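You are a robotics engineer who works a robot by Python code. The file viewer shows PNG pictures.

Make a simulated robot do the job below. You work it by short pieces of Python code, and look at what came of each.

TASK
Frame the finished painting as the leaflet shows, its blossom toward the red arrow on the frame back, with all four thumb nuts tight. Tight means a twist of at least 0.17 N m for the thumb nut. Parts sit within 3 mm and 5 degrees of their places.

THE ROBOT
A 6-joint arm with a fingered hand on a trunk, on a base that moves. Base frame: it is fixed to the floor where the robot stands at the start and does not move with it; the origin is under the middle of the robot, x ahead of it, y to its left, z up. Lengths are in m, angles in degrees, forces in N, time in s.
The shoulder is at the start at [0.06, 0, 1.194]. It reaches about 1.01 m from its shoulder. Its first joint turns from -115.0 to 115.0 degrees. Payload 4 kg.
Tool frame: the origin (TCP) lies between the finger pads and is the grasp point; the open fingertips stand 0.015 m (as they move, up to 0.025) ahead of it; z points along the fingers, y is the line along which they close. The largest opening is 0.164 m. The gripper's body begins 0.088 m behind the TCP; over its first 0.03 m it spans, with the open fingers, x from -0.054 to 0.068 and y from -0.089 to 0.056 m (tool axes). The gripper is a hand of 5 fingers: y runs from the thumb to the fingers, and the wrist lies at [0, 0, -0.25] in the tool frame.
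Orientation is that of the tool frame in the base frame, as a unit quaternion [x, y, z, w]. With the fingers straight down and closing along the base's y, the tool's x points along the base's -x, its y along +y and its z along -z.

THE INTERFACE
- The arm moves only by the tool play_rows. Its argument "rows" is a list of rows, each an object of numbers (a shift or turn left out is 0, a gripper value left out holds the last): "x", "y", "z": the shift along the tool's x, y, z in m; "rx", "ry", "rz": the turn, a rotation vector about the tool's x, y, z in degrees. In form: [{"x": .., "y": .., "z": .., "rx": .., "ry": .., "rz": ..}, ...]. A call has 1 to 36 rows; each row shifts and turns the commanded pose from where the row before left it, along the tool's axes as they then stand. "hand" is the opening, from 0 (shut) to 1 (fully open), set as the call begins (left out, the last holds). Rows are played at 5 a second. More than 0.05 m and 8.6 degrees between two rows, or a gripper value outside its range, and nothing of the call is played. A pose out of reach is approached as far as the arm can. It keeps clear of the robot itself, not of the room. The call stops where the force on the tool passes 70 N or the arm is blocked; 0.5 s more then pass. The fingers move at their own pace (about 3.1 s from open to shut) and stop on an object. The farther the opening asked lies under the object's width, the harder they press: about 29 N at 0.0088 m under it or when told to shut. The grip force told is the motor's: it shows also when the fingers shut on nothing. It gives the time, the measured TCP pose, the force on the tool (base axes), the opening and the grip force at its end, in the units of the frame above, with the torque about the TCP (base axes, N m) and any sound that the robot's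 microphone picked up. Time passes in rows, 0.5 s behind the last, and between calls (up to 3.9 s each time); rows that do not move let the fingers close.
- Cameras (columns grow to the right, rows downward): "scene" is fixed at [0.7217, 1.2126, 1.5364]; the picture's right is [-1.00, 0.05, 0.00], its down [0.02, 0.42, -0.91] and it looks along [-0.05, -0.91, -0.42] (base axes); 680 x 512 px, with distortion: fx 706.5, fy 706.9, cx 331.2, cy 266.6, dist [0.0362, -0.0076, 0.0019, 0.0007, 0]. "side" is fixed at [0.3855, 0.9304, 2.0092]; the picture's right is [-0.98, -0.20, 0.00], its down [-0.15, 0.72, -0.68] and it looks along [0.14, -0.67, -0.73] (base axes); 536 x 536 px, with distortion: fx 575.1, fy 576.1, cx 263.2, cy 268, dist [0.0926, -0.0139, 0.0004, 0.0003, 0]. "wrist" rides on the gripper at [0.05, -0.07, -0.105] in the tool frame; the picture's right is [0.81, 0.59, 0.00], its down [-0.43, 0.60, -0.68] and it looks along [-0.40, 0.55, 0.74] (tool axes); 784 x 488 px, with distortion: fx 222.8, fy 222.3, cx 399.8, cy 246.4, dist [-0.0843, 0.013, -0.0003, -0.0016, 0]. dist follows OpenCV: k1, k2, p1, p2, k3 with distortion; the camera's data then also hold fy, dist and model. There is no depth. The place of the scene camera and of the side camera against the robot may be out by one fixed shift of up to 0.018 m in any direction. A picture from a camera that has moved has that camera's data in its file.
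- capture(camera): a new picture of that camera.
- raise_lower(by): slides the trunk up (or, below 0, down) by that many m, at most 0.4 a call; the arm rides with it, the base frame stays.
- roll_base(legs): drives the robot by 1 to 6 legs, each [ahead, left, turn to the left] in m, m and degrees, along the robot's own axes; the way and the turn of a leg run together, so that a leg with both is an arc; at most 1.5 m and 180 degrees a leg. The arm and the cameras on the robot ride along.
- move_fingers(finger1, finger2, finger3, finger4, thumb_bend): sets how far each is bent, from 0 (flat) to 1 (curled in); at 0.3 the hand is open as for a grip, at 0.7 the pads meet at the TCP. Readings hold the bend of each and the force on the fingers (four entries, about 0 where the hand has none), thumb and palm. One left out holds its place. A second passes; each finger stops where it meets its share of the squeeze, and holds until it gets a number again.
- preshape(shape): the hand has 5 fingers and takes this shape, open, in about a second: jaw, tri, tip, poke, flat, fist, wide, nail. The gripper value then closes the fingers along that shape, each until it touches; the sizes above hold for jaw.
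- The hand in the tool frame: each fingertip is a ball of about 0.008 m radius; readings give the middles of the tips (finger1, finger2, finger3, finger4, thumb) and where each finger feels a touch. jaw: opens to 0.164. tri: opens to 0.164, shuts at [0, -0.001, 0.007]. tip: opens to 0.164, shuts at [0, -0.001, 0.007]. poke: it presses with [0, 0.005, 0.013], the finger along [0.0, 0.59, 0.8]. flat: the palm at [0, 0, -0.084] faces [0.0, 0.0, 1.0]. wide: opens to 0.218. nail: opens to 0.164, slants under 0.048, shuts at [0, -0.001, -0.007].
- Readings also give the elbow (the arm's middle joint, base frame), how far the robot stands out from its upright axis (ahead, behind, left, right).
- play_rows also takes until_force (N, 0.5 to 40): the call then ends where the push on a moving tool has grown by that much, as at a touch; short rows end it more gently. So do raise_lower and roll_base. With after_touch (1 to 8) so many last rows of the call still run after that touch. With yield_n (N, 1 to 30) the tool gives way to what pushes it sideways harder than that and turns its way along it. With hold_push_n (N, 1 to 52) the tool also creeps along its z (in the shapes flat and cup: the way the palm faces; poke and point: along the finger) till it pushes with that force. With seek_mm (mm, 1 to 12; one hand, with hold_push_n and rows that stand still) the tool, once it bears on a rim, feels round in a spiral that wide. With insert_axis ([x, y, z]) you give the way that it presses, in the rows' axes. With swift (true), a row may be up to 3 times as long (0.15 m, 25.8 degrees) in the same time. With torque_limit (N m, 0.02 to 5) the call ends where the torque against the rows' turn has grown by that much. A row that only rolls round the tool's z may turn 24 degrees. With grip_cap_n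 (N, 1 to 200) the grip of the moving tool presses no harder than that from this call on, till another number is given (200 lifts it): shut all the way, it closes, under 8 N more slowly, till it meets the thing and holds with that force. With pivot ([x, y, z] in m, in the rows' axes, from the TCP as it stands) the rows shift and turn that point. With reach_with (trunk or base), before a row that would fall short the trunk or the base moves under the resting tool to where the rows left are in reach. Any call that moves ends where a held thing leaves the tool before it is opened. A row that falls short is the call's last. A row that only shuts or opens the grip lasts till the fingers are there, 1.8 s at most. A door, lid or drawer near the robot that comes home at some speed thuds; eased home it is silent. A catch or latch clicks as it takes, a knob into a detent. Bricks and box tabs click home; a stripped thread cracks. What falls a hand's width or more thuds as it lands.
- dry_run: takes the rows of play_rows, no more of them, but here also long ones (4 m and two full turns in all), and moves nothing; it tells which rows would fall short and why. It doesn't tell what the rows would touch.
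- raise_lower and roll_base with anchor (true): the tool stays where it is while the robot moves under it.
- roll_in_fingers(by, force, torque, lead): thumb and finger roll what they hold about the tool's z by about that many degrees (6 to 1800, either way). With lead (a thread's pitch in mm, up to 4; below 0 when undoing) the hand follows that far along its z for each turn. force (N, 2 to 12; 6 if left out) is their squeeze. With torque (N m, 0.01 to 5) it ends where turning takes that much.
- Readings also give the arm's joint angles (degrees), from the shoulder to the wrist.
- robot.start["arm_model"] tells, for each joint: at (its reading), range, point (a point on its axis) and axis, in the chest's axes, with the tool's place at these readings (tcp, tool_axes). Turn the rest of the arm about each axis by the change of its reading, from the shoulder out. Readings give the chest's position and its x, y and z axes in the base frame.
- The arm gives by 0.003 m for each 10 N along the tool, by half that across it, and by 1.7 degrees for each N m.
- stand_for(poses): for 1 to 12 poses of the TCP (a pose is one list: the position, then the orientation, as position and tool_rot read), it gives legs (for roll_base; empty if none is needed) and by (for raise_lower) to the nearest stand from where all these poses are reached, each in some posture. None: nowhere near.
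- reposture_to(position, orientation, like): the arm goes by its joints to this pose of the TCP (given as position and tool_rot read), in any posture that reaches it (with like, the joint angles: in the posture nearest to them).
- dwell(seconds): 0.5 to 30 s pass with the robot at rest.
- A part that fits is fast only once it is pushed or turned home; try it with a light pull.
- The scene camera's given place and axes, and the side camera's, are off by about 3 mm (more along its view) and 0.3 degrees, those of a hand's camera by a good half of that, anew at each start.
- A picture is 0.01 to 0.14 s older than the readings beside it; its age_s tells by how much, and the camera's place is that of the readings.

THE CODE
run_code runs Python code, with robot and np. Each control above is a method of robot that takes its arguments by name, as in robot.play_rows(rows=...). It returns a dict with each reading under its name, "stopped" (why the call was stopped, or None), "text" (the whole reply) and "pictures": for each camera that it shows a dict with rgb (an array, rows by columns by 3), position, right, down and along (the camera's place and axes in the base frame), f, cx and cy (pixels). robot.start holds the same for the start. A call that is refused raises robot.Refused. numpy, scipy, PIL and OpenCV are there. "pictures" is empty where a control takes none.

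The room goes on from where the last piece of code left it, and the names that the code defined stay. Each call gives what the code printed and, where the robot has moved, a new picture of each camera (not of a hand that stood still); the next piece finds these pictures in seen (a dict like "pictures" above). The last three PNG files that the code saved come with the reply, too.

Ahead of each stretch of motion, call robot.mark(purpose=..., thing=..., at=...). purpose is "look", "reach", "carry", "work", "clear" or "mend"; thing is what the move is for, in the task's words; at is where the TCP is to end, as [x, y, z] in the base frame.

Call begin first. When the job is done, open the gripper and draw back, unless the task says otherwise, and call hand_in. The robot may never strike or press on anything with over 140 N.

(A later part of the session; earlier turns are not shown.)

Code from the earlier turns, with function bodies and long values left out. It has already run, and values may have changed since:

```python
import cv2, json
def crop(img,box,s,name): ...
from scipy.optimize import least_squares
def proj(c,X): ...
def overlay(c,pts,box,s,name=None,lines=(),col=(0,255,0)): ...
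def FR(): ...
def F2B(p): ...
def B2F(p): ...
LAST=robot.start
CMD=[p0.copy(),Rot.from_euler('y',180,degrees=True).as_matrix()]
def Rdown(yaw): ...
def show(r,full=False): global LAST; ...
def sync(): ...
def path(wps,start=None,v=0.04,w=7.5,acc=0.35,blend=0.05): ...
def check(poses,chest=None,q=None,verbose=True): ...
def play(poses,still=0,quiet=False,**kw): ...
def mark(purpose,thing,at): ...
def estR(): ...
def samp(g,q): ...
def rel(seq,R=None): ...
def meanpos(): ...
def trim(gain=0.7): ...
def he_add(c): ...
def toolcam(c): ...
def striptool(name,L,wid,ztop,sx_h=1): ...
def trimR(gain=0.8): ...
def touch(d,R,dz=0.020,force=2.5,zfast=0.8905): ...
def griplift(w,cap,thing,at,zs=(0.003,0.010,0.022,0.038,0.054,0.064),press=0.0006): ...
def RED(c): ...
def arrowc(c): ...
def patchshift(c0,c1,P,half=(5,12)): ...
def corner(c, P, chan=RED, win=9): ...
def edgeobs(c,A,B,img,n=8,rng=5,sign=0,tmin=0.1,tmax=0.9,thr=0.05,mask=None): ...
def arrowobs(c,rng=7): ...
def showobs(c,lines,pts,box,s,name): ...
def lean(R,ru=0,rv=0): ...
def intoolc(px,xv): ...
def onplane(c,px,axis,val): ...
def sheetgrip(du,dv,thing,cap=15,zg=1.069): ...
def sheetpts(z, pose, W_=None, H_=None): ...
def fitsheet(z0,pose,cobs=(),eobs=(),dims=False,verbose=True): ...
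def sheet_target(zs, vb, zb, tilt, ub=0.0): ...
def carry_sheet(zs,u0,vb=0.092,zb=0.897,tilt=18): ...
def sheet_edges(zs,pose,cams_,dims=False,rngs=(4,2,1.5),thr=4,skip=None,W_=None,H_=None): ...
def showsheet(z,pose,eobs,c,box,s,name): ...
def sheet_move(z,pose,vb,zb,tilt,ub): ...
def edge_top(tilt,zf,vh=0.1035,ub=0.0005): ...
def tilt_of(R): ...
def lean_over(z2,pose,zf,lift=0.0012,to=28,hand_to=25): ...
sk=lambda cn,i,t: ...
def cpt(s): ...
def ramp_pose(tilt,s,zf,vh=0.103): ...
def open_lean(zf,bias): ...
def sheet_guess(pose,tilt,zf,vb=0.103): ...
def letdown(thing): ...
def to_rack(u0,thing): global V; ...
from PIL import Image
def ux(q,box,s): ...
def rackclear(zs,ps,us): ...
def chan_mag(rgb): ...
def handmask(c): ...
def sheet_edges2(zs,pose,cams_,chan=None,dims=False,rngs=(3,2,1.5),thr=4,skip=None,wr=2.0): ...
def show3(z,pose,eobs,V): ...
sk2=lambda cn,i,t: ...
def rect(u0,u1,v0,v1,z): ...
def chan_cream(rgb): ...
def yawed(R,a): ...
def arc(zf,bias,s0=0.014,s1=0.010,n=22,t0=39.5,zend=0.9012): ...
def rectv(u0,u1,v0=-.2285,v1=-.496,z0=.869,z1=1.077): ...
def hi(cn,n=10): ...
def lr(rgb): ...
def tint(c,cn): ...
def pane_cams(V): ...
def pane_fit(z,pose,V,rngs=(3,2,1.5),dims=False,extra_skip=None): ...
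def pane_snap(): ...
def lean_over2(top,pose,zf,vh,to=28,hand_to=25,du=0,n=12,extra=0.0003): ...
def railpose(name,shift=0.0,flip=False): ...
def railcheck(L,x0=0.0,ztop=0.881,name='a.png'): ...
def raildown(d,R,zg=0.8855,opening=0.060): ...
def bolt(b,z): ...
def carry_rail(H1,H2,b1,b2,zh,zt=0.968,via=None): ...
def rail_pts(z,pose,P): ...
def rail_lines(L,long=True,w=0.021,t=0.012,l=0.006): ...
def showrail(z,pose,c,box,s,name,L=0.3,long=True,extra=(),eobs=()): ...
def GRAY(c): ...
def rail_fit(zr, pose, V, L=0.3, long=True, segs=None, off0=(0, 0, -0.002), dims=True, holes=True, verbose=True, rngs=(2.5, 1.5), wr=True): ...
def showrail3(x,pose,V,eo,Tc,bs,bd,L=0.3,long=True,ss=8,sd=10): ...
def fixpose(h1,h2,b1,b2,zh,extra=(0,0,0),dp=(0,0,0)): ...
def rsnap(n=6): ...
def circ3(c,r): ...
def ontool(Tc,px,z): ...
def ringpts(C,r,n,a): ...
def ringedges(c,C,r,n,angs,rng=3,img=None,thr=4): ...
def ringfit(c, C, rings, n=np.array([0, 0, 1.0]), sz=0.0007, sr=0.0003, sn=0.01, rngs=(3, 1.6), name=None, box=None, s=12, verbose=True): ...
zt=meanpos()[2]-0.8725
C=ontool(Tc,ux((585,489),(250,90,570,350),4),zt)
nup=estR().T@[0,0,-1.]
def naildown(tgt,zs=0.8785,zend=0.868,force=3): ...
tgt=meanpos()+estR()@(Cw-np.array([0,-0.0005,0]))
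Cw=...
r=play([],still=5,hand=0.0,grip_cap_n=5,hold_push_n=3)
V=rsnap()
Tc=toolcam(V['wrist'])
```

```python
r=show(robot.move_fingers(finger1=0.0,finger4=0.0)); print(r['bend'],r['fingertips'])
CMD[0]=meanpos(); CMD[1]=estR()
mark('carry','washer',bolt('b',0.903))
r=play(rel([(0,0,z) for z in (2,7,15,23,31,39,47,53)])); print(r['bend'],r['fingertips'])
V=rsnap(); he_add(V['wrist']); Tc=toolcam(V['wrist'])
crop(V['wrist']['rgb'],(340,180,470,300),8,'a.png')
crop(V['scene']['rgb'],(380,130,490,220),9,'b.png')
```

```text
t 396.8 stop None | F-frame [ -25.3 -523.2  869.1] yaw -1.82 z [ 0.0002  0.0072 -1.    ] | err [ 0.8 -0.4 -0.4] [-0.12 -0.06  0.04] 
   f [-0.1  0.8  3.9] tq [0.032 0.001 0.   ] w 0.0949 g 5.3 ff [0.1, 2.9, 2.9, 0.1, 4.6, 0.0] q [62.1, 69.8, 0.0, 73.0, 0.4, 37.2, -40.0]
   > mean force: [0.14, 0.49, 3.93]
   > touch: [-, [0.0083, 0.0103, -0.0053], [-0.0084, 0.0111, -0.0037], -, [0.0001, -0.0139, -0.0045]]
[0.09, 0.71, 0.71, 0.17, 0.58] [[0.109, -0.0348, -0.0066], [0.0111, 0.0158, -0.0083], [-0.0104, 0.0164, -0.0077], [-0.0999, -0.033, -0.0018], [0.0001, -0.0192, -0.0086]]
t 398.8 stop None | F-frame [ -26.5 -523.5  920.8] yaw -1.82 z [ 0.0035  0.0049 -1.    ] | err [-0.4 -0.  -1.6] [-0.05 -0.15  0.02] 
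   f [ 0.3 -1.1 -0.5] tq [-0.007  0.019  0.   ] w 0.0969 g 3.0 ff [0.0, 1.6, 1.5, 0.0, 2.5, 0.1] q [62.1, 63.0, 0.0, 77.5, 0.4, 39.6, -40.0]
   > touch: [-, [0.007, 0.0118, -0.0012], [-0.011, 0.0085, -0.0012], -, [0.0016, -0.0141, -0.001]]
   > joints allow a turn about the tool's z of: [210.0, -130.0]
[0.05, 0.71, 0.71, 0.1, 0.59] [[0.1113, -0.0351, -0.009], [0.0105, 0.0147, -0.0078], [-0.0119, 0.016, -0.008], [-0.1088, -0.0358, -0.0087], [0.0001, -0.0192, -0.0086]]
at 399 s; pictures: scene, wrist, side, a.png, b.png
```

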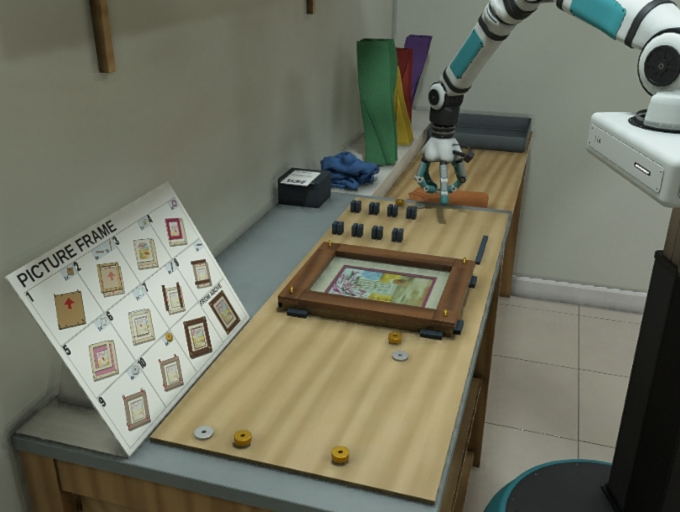

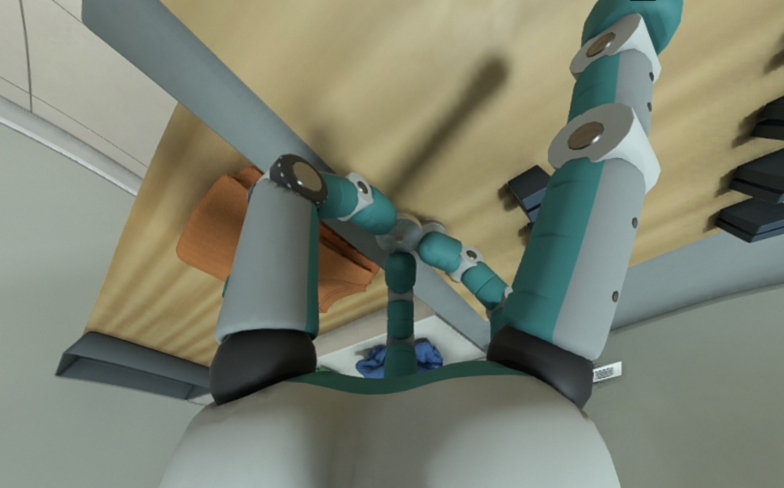

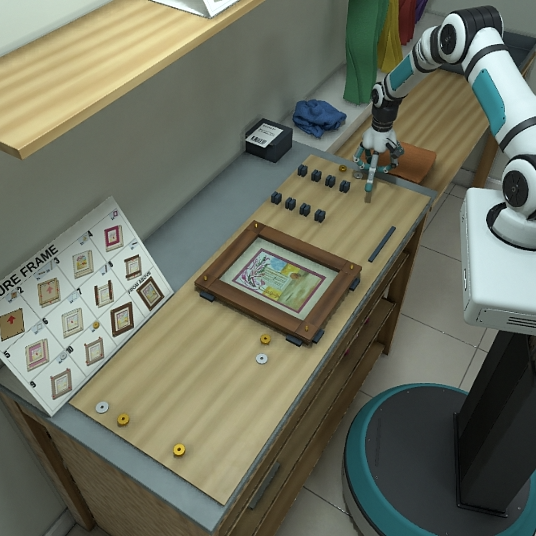

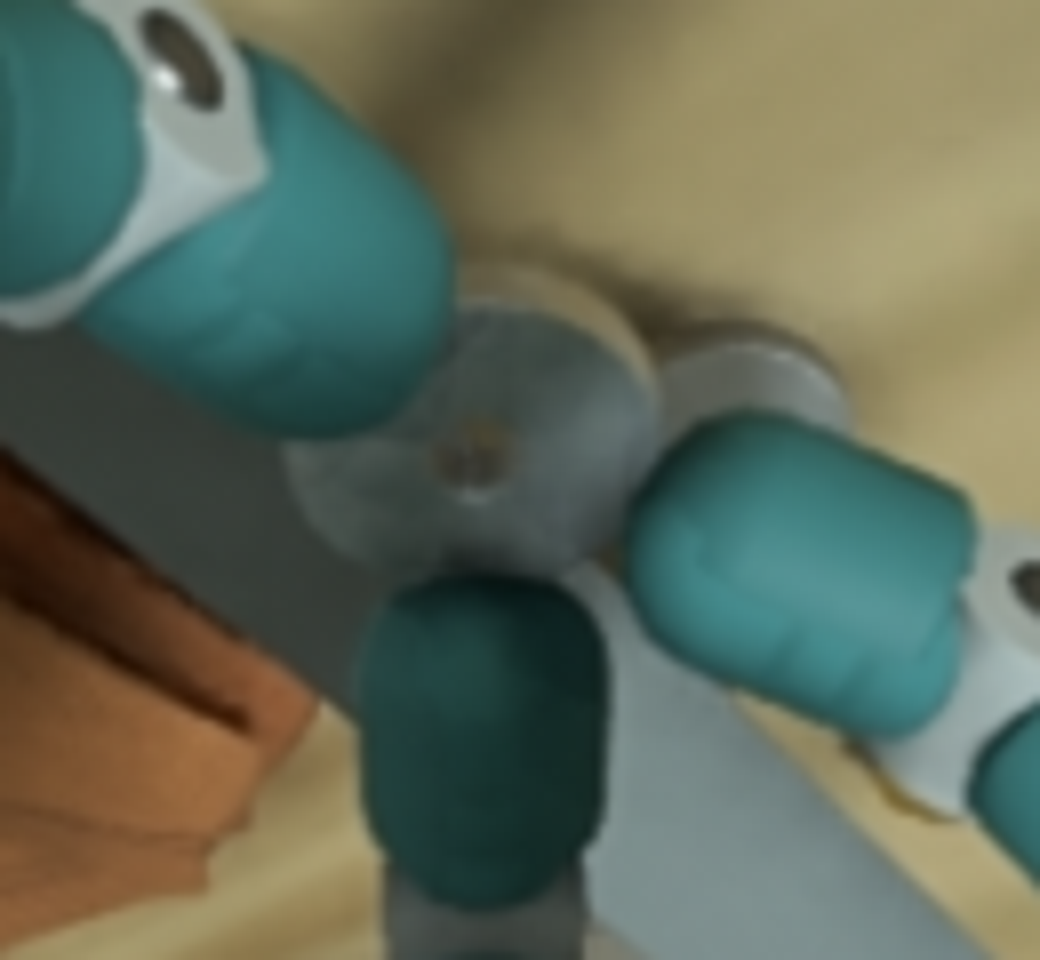

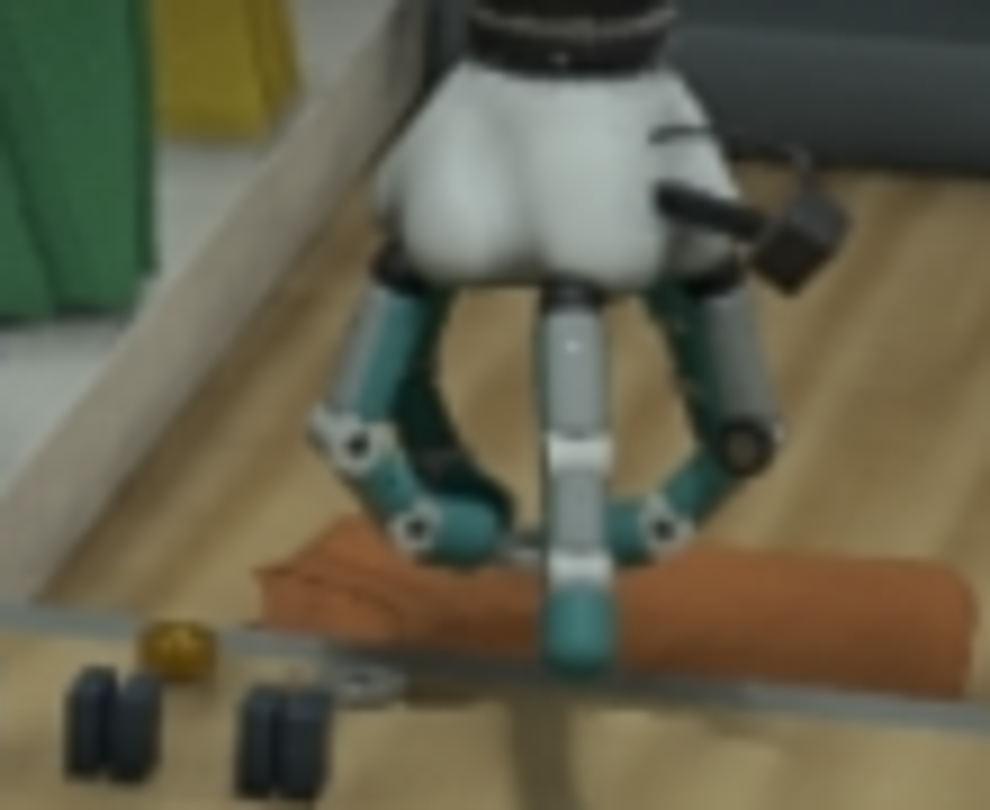

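```python
WANG=list(np.arange(-20,30,6))+list(np.arange(80,105,6))+list(np.arange(155,215,6))
Cw,nw,rw=ringfit(Tc,np.array([0,0,-0.0015]),[(0.014,0,np.arange(0,360,6)),(0.0034,0,np.arange(0,360,20))],name='a.png',rngs=(2.5,1.6),sr=0.0001,sz=0.002,sn=0.03)
BT={'a':(149.6,-120.4),'b':(-150.4,-119.6),'c':(150.1,119.6),'d':(-149.7,120.4)}
def btip(b,z): return F2B([BT[b][0]/1000,BT[b][1]/1000,z])
trim(); trimR()
Rg=Rdown(-2); top=btip('b',0.943)
mid=CMD[0]+0.25*(top-CMD[0]); mid[2]=0.947
ps=path([(mid,Rg),(top,Rg)],v=0.024,acc=0.18,blend=0.04); check(ps)
r=play(ps,still=1); trim(); trimR()
V=rsnap(); he_add(V['wrist']); Tc=toolcam(V['wrist'])
crop(V['wrist']['rgb'],(340,160,470,290),8,'b.png')
crop(V['scene']['rgb'],(420,205,510,295),9,'c.png')
```

```text
centre [-0.83  0.53 -0.48] tilt [-1.5 -3.2] radii [13.99  2.97] med res px 0.23 n [55, 17]
ik: maxerr 0.000 min [ 22.  38.   0.  78.  -1.   8. -40.] max [ 62.  62.   0. 134.   0.  39.   2.] step [3. 3. 0. 4. 0. 2. 3.] n 23
t 404.6 stop None | F-frame [-149.9 -120.3  941.5] yaw -1.82 z [ 0.0035  0.0049 -1.    ] | err [ 0.5 -0.7 -1.5] [ 0.28 -0.2   0.18] 
   f [-0.3 -1.1  0.2] tq [ 0.007 -0.019  0.   ] w 0.097 g 2.2 ff [0.0, 1.6, 1.3, 0.0, 2.3, 0.0] q [22.0, 38.0, 0.0, 134.3, 1.7, 7.6, -1.3]
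   > touch: [-, [0.0066, 0.0116, -0.0011], [-0.0124, 0.009, -0.0008], -, [0.0014, -0.0127, -0.0018]]
   > joints allow a turn about the tool's z of: [170.0, -170.0]
at 405 s; pictures: scene, wrist, side, a.png, b.png, c.png
```

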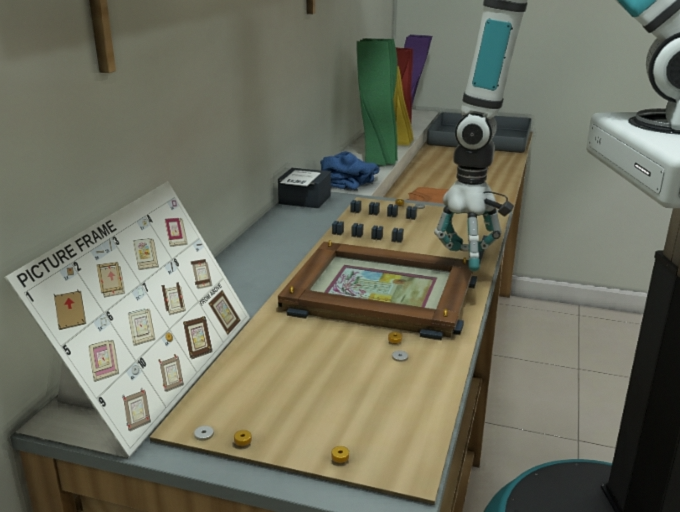

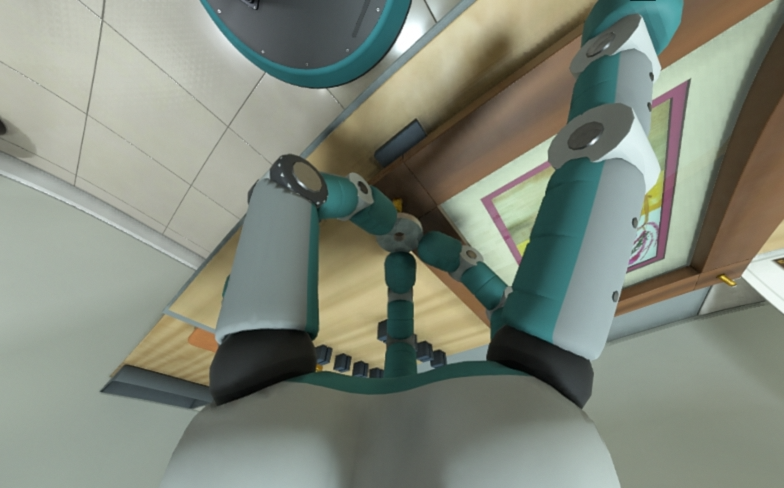

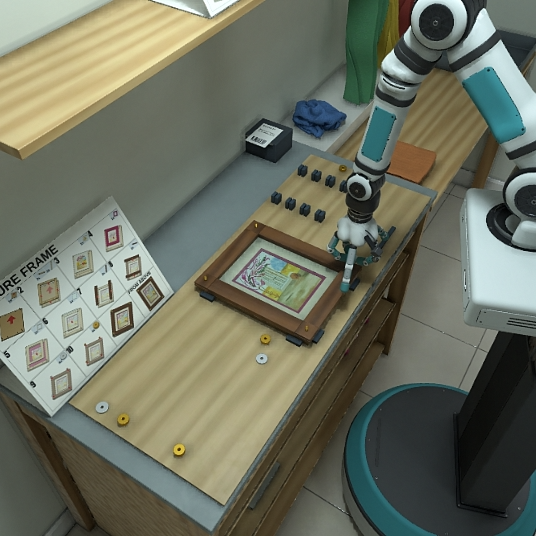

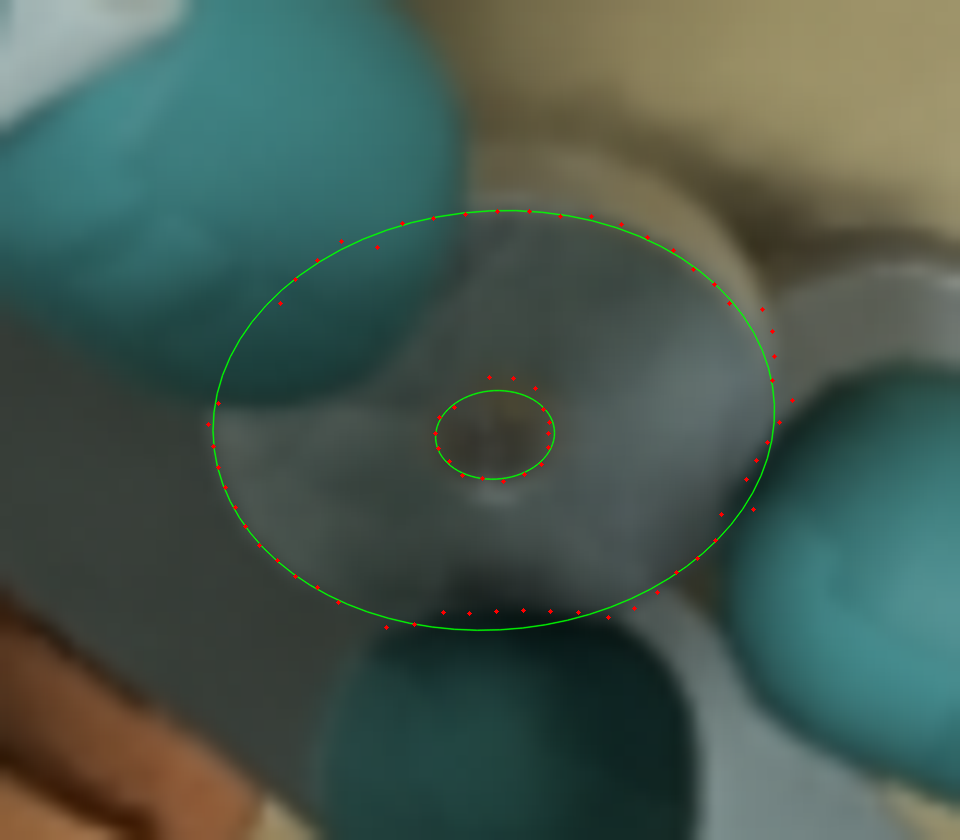

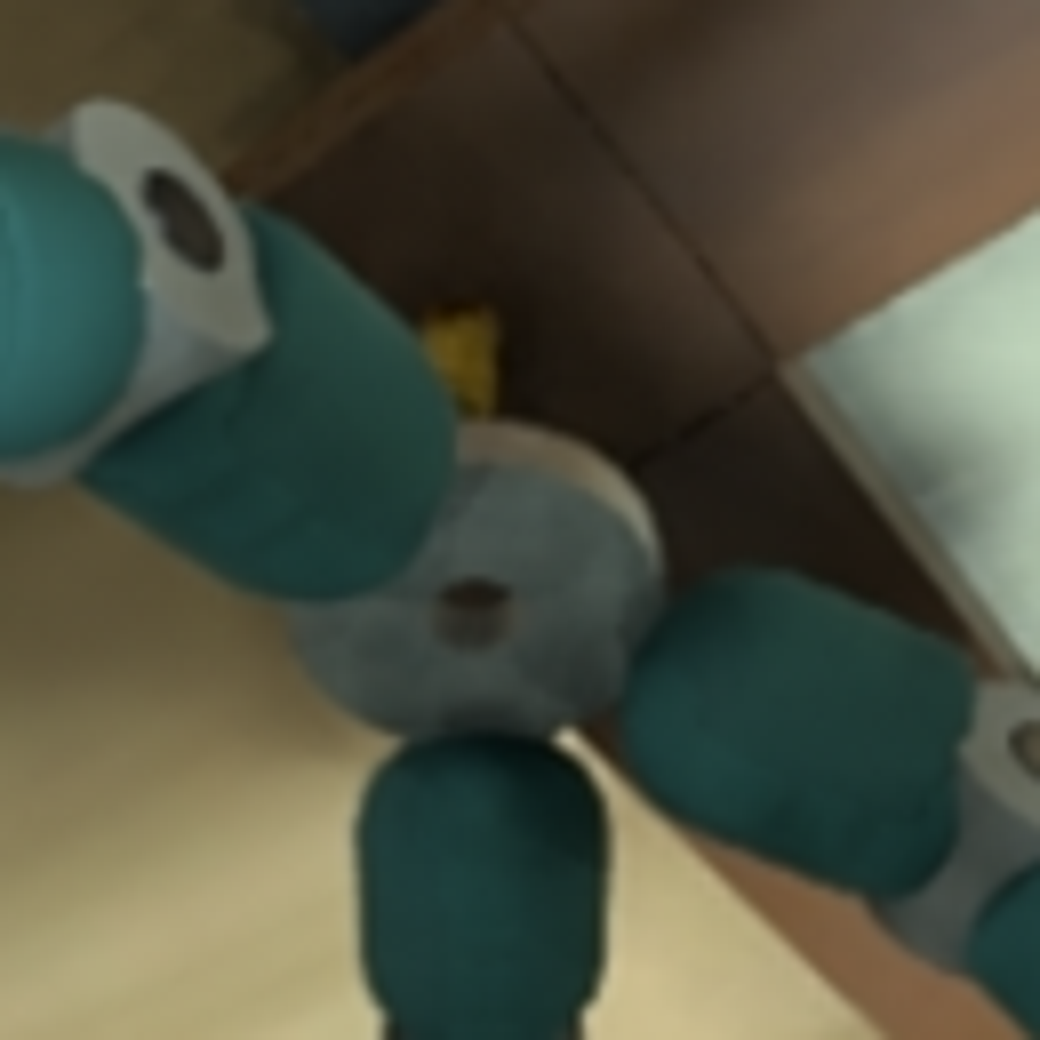

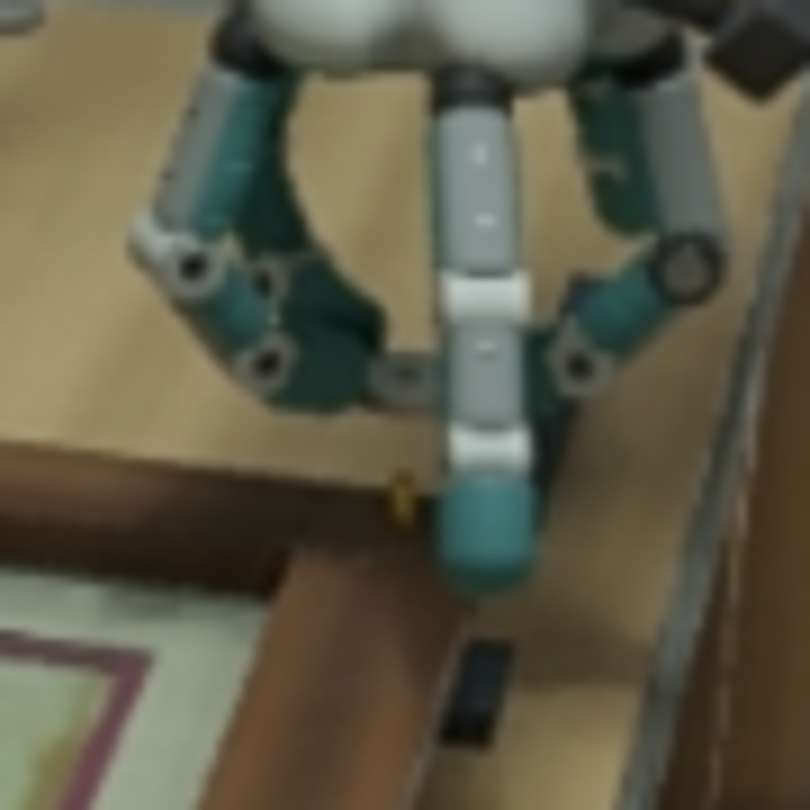

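```python
ZR=0.902
def wcam(Tc,pose):
    c=dict(Tc); p,R=pose; c['position']=p+R@Tc['position']
    for k in ('right','down','along'): c[k]=R@Tc[k]
    return c
def cornerlines(b):
    su=np.sign(BT[b][0]); sv=np.sign(BT[b][1]); o=np.array(BT[b])/1000
    P=lambda du,dv,z=ZR: F2B([o[0]+su*du/1000,o[1]+sv*dv/1000,z])
    return dict(si=(P(-21,-21),P(-21,-110)),li=(P(-21,-21),P(-130,-21)),so=(P(21,21),P(21,-110)),lo=(P(21,21),P(-130,21)),seam=(P(-21,-21),P(-21,21)),seam2=(P(-21,-21),P(21,-21)))
def boltlines(c,b,off=np.zeros(3)):
    P0=btip(b,ZR)+off; s=np.cross(P0-c['position'],[0,0,1.]); s/=np.linalg.norm(s); a=np.linspace(0,2*np.pi,25); n=np.array([0,0,1.])
    return [[P0+s*.003,P0+s*.003+[0,0,.0135]],[P0-s*.003,P0-s*.003+[0,0,.0135]],ringpts(P0,0.0036,n,a),ringpts(P0+[0,0,.0145],0.0021,n,a),ringpts(P0+[0,0,.003],0.003,n,a)]
pose=(meanpos(),estR()); Wc=wcam(Tc,pose)
Wg=dict(Wc); Wg['rgb']=(255*(Wc['rgb']/255.)**0.6).astype(np.uint8)
overlay(Wg,[],(350,140,510,290),7,'a.png',lines=[list(v) for v in cornerlines('b').values()]+boltlines(Wc,'b'))
Cw,nw,rw=ringfit(Tc,np.array([0,0,-0.0015]),[(0.014,0,np.arange(0,360,6)),(0.0034,0,np.arange(0,360,20))],name='b.png',rngs=(2.5,1.6),sr=0.0001,sz=0.002,sn=0.03)
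print(np.round(B2F(pose[0])*1000,1))
# which ring angles are free of the fingers
for a in range(0,360,20): print(a,np.round((proj(Tc,ringpts(Cw,0.014,nw,np.radians([a])))[0]-[340,160])*8),end='; ')
```

```text
centre [-0.09 -0.41 -1.52] tilt [-0.1 -1.6] radii [14.    3.38] med res px 0.2 n [48, 18]
[-150.1 -120.2  941.6]
0 [630. 522.]; 20 [655. 569.]; 40 [658. 619.]; 60 [638. 666.]; 80 [600. 704.]; 100 [548. 730.]; 120 [489. 743.]; 140 [428. 741.]; 160 [371. 724.]; 180 [323. 693.]; 200 [292. 652.]; 220 [280. 604.]; 240 [291. 554.]; 260 [326. 509.]; 280 [381. 476.]; 300 [448. 459.]; 320 [519. 462.]; 340 [582. 485.];
at 405 s; pictures: a.png, b.png
```

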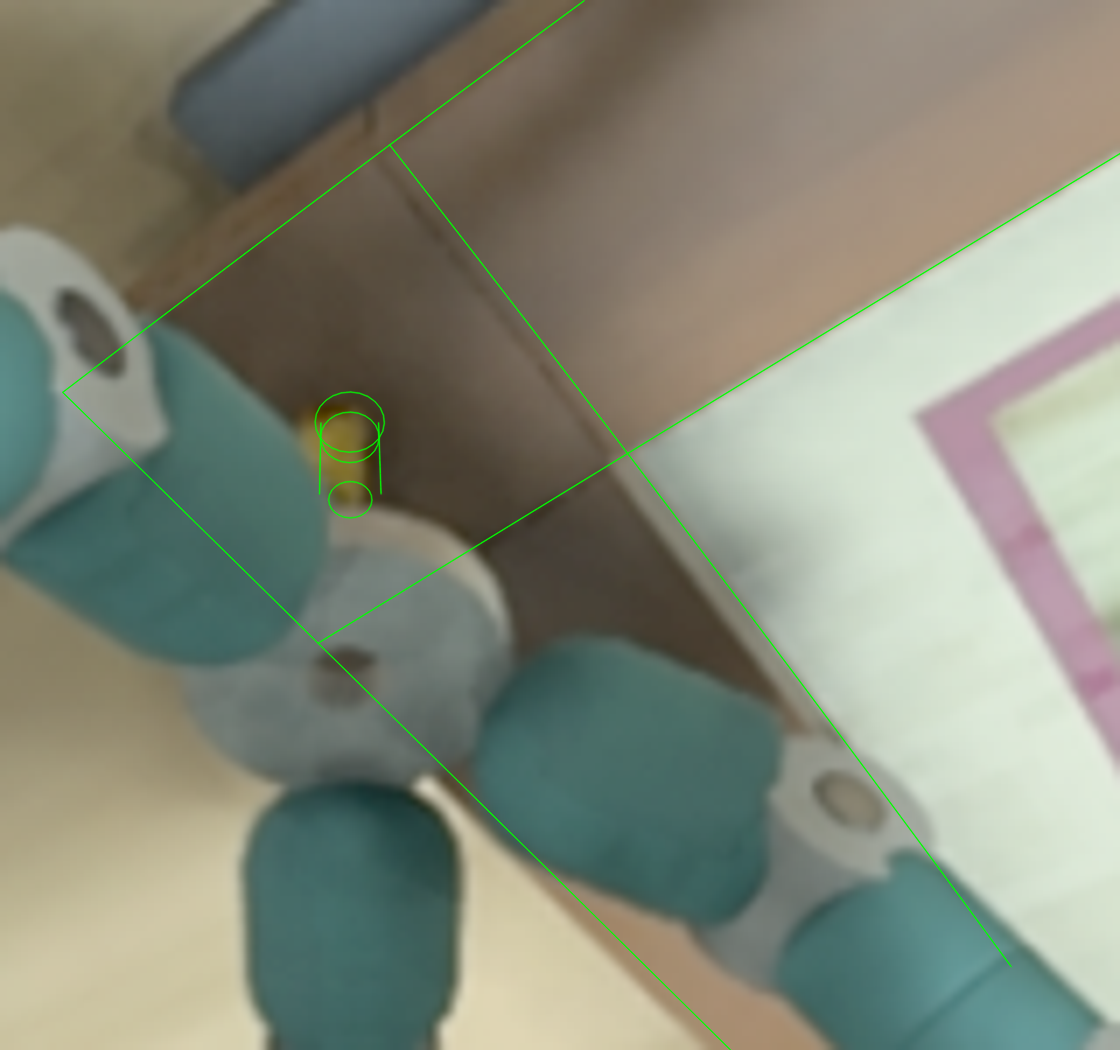

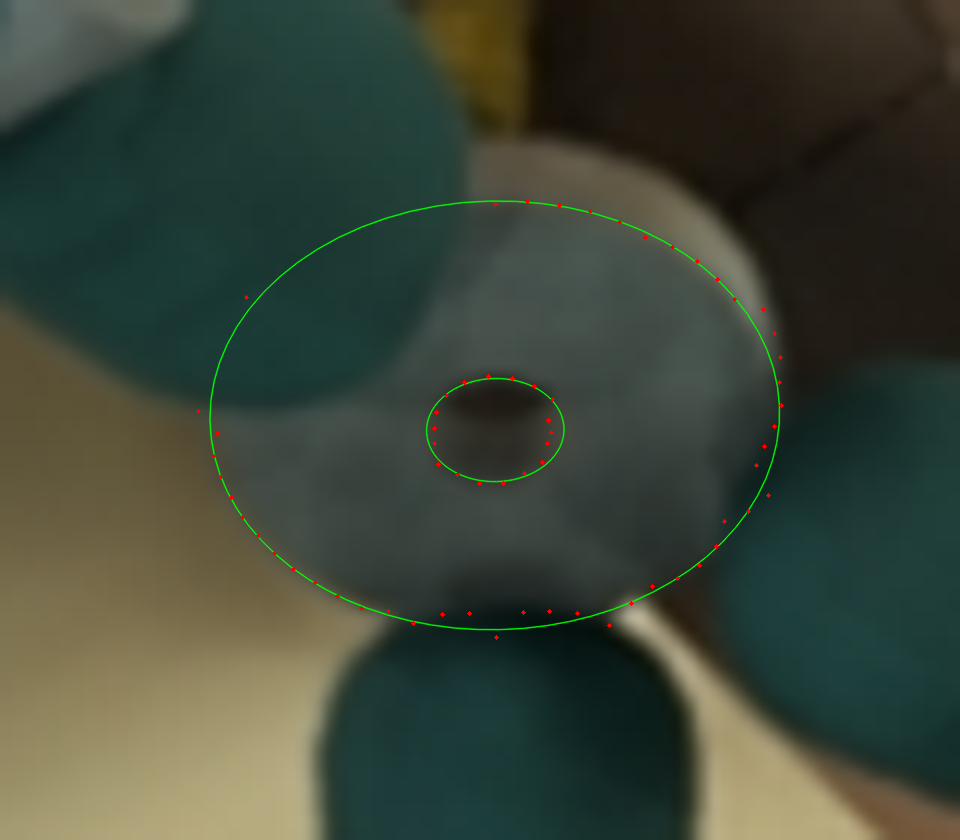

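```python
def handmask(c):
    im=c['rgb'].astype(np.float32); r,g,b=im[...,0],im[...,1],im[...,2]
    m=((g>r*1.25+2)&(b>r*1.15+2)).astype(np.uint8)
    return cv2.dilate(m,np.ones((5,5),np.uint8)).astype(np.float32)
def cornerfit(b,Tc,pose,off0=np.zeros(3),sz=0.0007,name='a.png',keys=('si','li','lo','so','seam2'),rngs=(3.5,1.8),boltsil=True):
    Wc=wcam(Tc,pose); Ls=cornerlines(b); img=np.log(Wc['rgb'].astype(np.float32)+8)*60; M=handmask(Wc); off=off0.copy()
    q0=proj(Tc,np.zeros(3)); yy,xx=np.mgrid[:M.shape[0],:M.shape[1]]; M[((xx-q0[0])/27.)**2+((yy-q0[1]+3)/23.)**2<1]=1
    rgb=Wc['rgb'].astype(np.float32)
    def brown(q):
        v=samp(rgb,q[None])[0]; return v[0]>v[1]*1.12 and v[1]>v[2]*1.08 and v[0]/max(v[1],1)>1.15
    for rng in rngs:
        E=[]
        for k in keys:
            A,B=Ls[k]; A=A+off; B=B+off; Lm=np.linalg.norm(B-A)
            for t in np.arange(0.004,min(Lm,0.075),0.003)/Lm:
                P=A+(B-A)*t; q=proj(Wc,P); tg=proj(Wc,P+(B-A)*1e-3)-q; tg/=np.linalg.norm(tg); nr=np.array([-tg[1],tg[0]])
                if not(8<q[0]<776 and 8<q[1]<480): continue
                o=btip(b,ZR)+off; 
                if nr@(q-proj(Wc,o))<0: nr=-nr            # nr points out of the rail
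                d=np.arange(-rng,rng+.01,.1)
                if samp(M,q+d[:,None]*nr).max()>0.3 or not brown(q-nr*(rng+1)): continue
                v=np.mean([samp(img,q+tg*j+d[:,None]*nr) for j in (-1.5,-.5,.5,1.5)],0).reshape(len(d),-1)
                kk=np.exp(-np.arange(-12,13)**2/32.); kk/=kk.sum(); v=np.stack([np.convolve(np.pad(a,12,'edge'),kk,'valid') for a in v.T],1)
                if k=='seam2': m=-v.mean(1); m=m-np.linspace(m[0],m[-1],len(m)); th=2
                else:
                    vv=np.exp(v/60); m=np.linalg.norm(np.gradient(vv,axis=0)*10,axis=1); th=3
                i=np.argmax(m)
                if m[i]>th and 2<i<len(d)-3: E.append((k,P-off,q+d[i]*nr,nr))
        def f(o): return np.concatenate([[(o[2]-off0[2])/sz],(o[:2]-off0[:2])/0.004,[(proj(Wc,P+o)-q)@n/0.5 for k,P,q,n in E]])
        S=least_squares(f,off,x_scale=1e-3,loss='cauchy'); off=S.x
    print('frame offset F',np.round(off@FR()*1000,2),{k:(sum(e[0]==k for e in E),np.round(np.median([r for e,r in zip(E,S.fun[3:]) if e[0]==k])*.5,2)) for k in keys if any(e[0]==k for e in E)})
    if name:
        Wg=dict(Wc); Wg['rgb']=(255*(Wc['rgb']/255.)**0.6).astype(np.uint8); box=(320,140,500,300); s=6
        im=overlay(Wg,[],box,s,None,lines=[[v[0]+off,v[1]+off] for v in Ls.values()]+boltlines(Wc,b,off))
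        for e in E: cv2.circle(im,tuple(int(round(a)) for a in (e[2]-box[:2]+.5)*s-.5),2,(255,0,0),-1)
        Image.fromarray(im).save(name)
    return off
off=cornerfit('b',Tc,pose)
WA=list(np.arange(150,222,5))+list(np.arange(312,356,5))+list(np.arange(18,34,5))+list(np.arange(84,100,5))
Cw,nw,rw=ringfit(Tc,np.array([0,0,-0.0013]),[(0.014,0,WA),(0.0033,0,np.arange(0,360,20))],rngs=(2.0,1.3),sr=0.0001,sz=0.0008,sn=0.02)
Pw=pose[0]+pose[1]@Cw
print('washer - bolt (F)',np.round((Pw-btip('b',0.9165)-off)@FR()*1000,2))
S=V['scene']; a=np.linspace(0,2*np.pi,37); up=np.array([0,0,1.])
Sg=dict(S); Sg['rgb']=(255*(S['rgb']/255.)**0.7).astype(np.uint8)
Pw2=Pw-off
overlay(Sg,[],(450,235,480,270),26,'b.png',lines=[ringpts(Pw2,0.014,up,a),ringpts(Pw2,0.0034,up,a)]+boltlines(S,'b'))
```

```text
frame offset F [-0.01 -1.73  0.27] {'si': (24, np.float64(-0.01)), 'li': (12, np.float64(0.84)), 'so': (19, np.float64(0.02)), 'seam2': (13, np.float64(-0.26))}
centre [-0.03 -0.43 -1.61] tilt [-0.1 -1.4] radii [14.02  3.33] med res px 0.13 n [32, 18]
washer - bolt (F) [-0.12  1.16 26.44]
at 405 s; pictures: a.png, b.png
```

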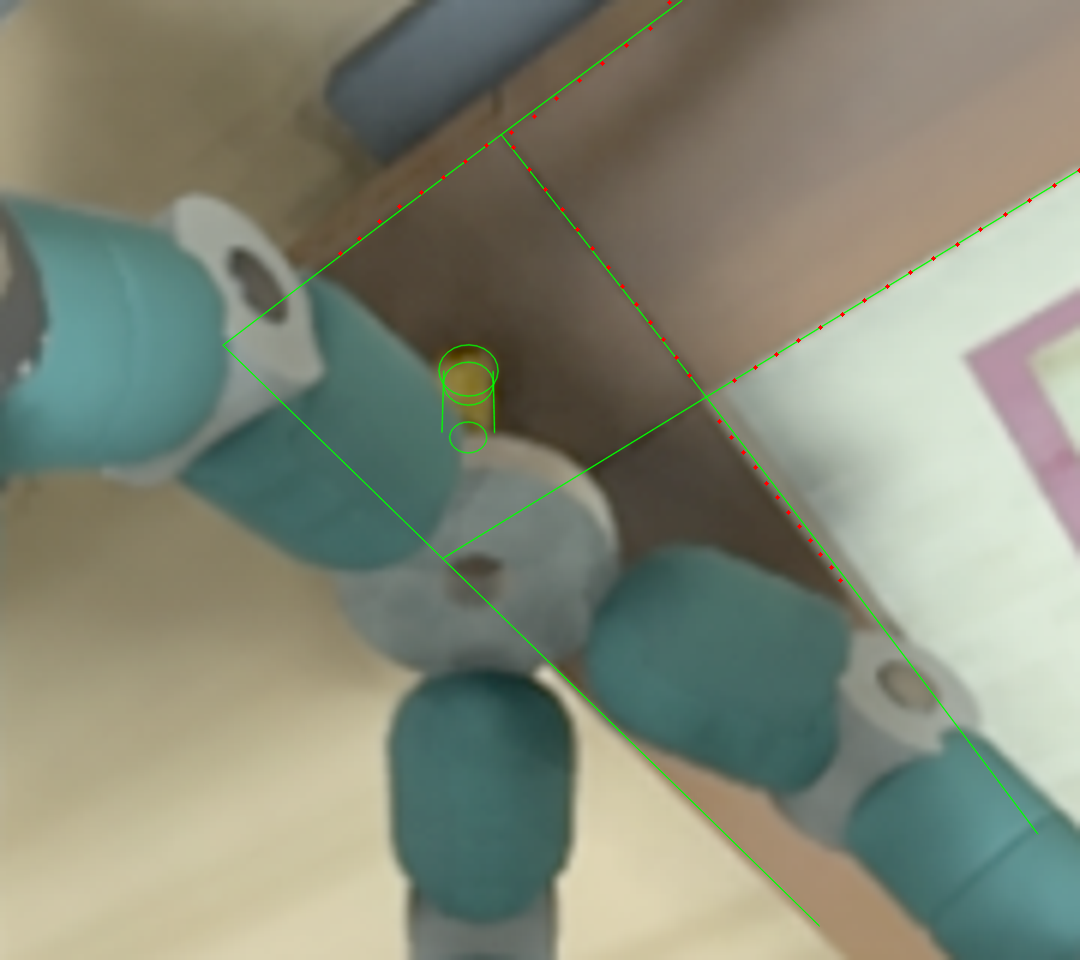

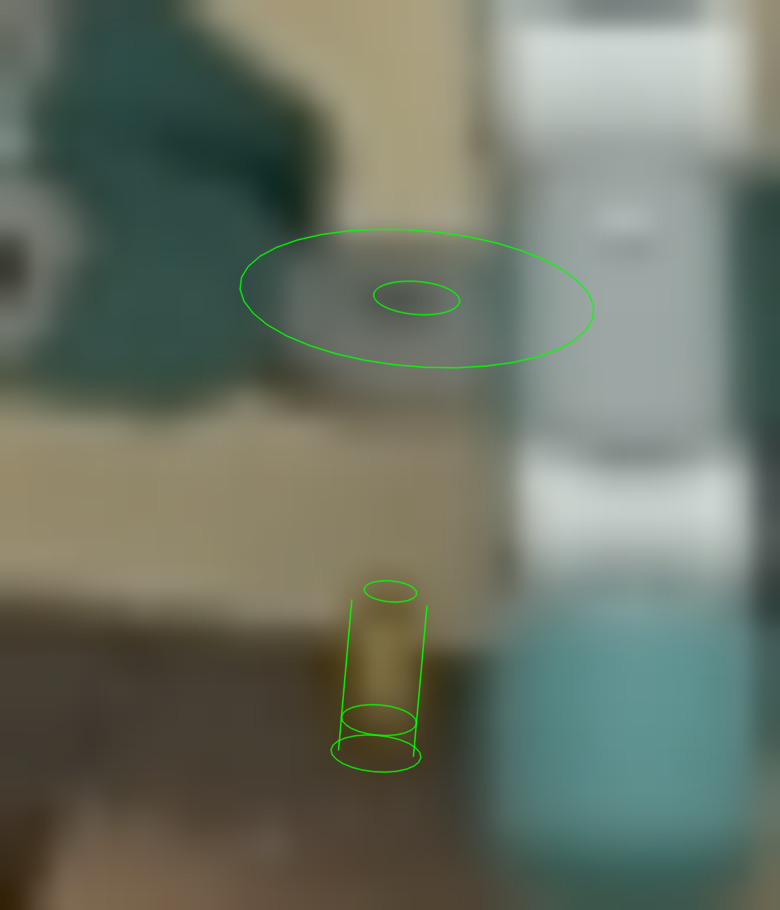

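```python
def downlist(total,fast,step=1.5):
    zs=[];z=0;st=2.0
    while z<fast-0.1: z=min(fast,z+st); zs.append(z); st=min(4.5,st+1.5)
    while z<total: z+=step; zs.append(z)
    return zs
def seatdown(d,total,fast,force=2,step=1.5):
    zs=downlist(total,fast,step)
    r=play(rel([(d[0]*min(1,(i+1)/2),d[1]*min(1,(i+1)/2),-z) for i,z in enumerate(zs)]),until_force=force)
    CMD[0]=meanpos(); CMD[1]=estR(); print('TCP',np.round(B2F(meanpos())*1000,1)); return r
def wlook(b,C0=None,sz=0.0005,off0=np.zeros(3),scene=True):
    global V,Tc,pose,off,Cw,nw
    V=rsnap(); he_add(V['wrist']); Tc=toolcam(V['wrist']); pose=(meanpos(),estR())
    off=cornerfit(b,Tc,pose,off0=off0)
    Cw,nw,rw=ringfit(Tc,np.array([-0.0005,0.0002,-0.0008]) if C0 is None else C0,[(0.014,0,WA),(0.0033,0,np.arange(0,360,20))],rngs=(3,2.0,1.3),sr=0.0001,sz=sz,sn=0.03,name='b.png')
    Pw=pose[0]+pose[1]@Cw; d=(Pw-btip(b,0.9165)-off)@FR()*1000; print('washer top - bolt tip (F)',np.round(d,2))
    S=V['scene']; q=proj(S,btip(b,0.915)); Sg=dict(S); Sg['rgb']=(255*(S['rgb']/255.)**0.7).astype(np.uint8); a=np.linspace(0,2*np.pi,37); up=np.array([0,0,1.])
    overlay(Sg,[],(int(q[0])-20,int(q[1])-22,int(q[0])+20,int(q[1])+14),22,'c.png',lines=[ringpts(Pw-off,0.014,up,a),ringpts(Pw-off,0.0034,up,a)]+boltlines(S,b)[:2])
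    return d
r=seatdown((-0.65,-0.5),40,18.5)
d=wlook('b')
```

```text
t 408.3 stop stopped in row 16: the force on the tool changed by as much as was asked; the commanded pose now lies on the row's line, as far along as the tool got | F-frame [-149.7 -121.1  909.6] yaw -1.82 z [ 0.0035  0.0049 -1.    ] | err [ 1.2 -0.6  8.6] [ 0.08 -0.1   0.04] 
   f [-0.3  0.4  0.3] tq [-0.006 -0.013  0.   ] w 0.0969 g 2.7 ff [0.0, 1.5, 1.5, 0.0, 2.5, 0.0] q [22.1, 43.9, 0.0, 132.1, 3.2, 4.0, -2.9]
   > touch: [-, [0.0054, 0.012, -0.0012], [-0.0125, 0.0082, -0.0013], -, [0.0011, -0.0136, -0.0013]]
   > joints allow a turn about the tool's z of: [180.0, -180.0]
   > stopped in row 16: the force on the tool changed by as much as was asked; the commanded pose now lies on the row's line, as far along as the tool got
TCP [-150.7 -120.8  909.6]
frame offset F [-0.69 -1.42  1.  ] {'si': (20, np.float64(0.03)), 'lo': (2, np.float64(-0.36)), 'so': (15, np.float64(-0.11)), 'seam2': (10, np.float64(-0.07))}
centre [-0.48 -0.3  -0.97] tilt [-0.2  0.2] radii [14.09  3.27] med res px 0.11 n [32, 18]
washer top - bolt tip (F) [ 0.12 -0.27 -6.89]
at 408 s; pictures: scene, wrist, side, a.png, b.png, c.png
```

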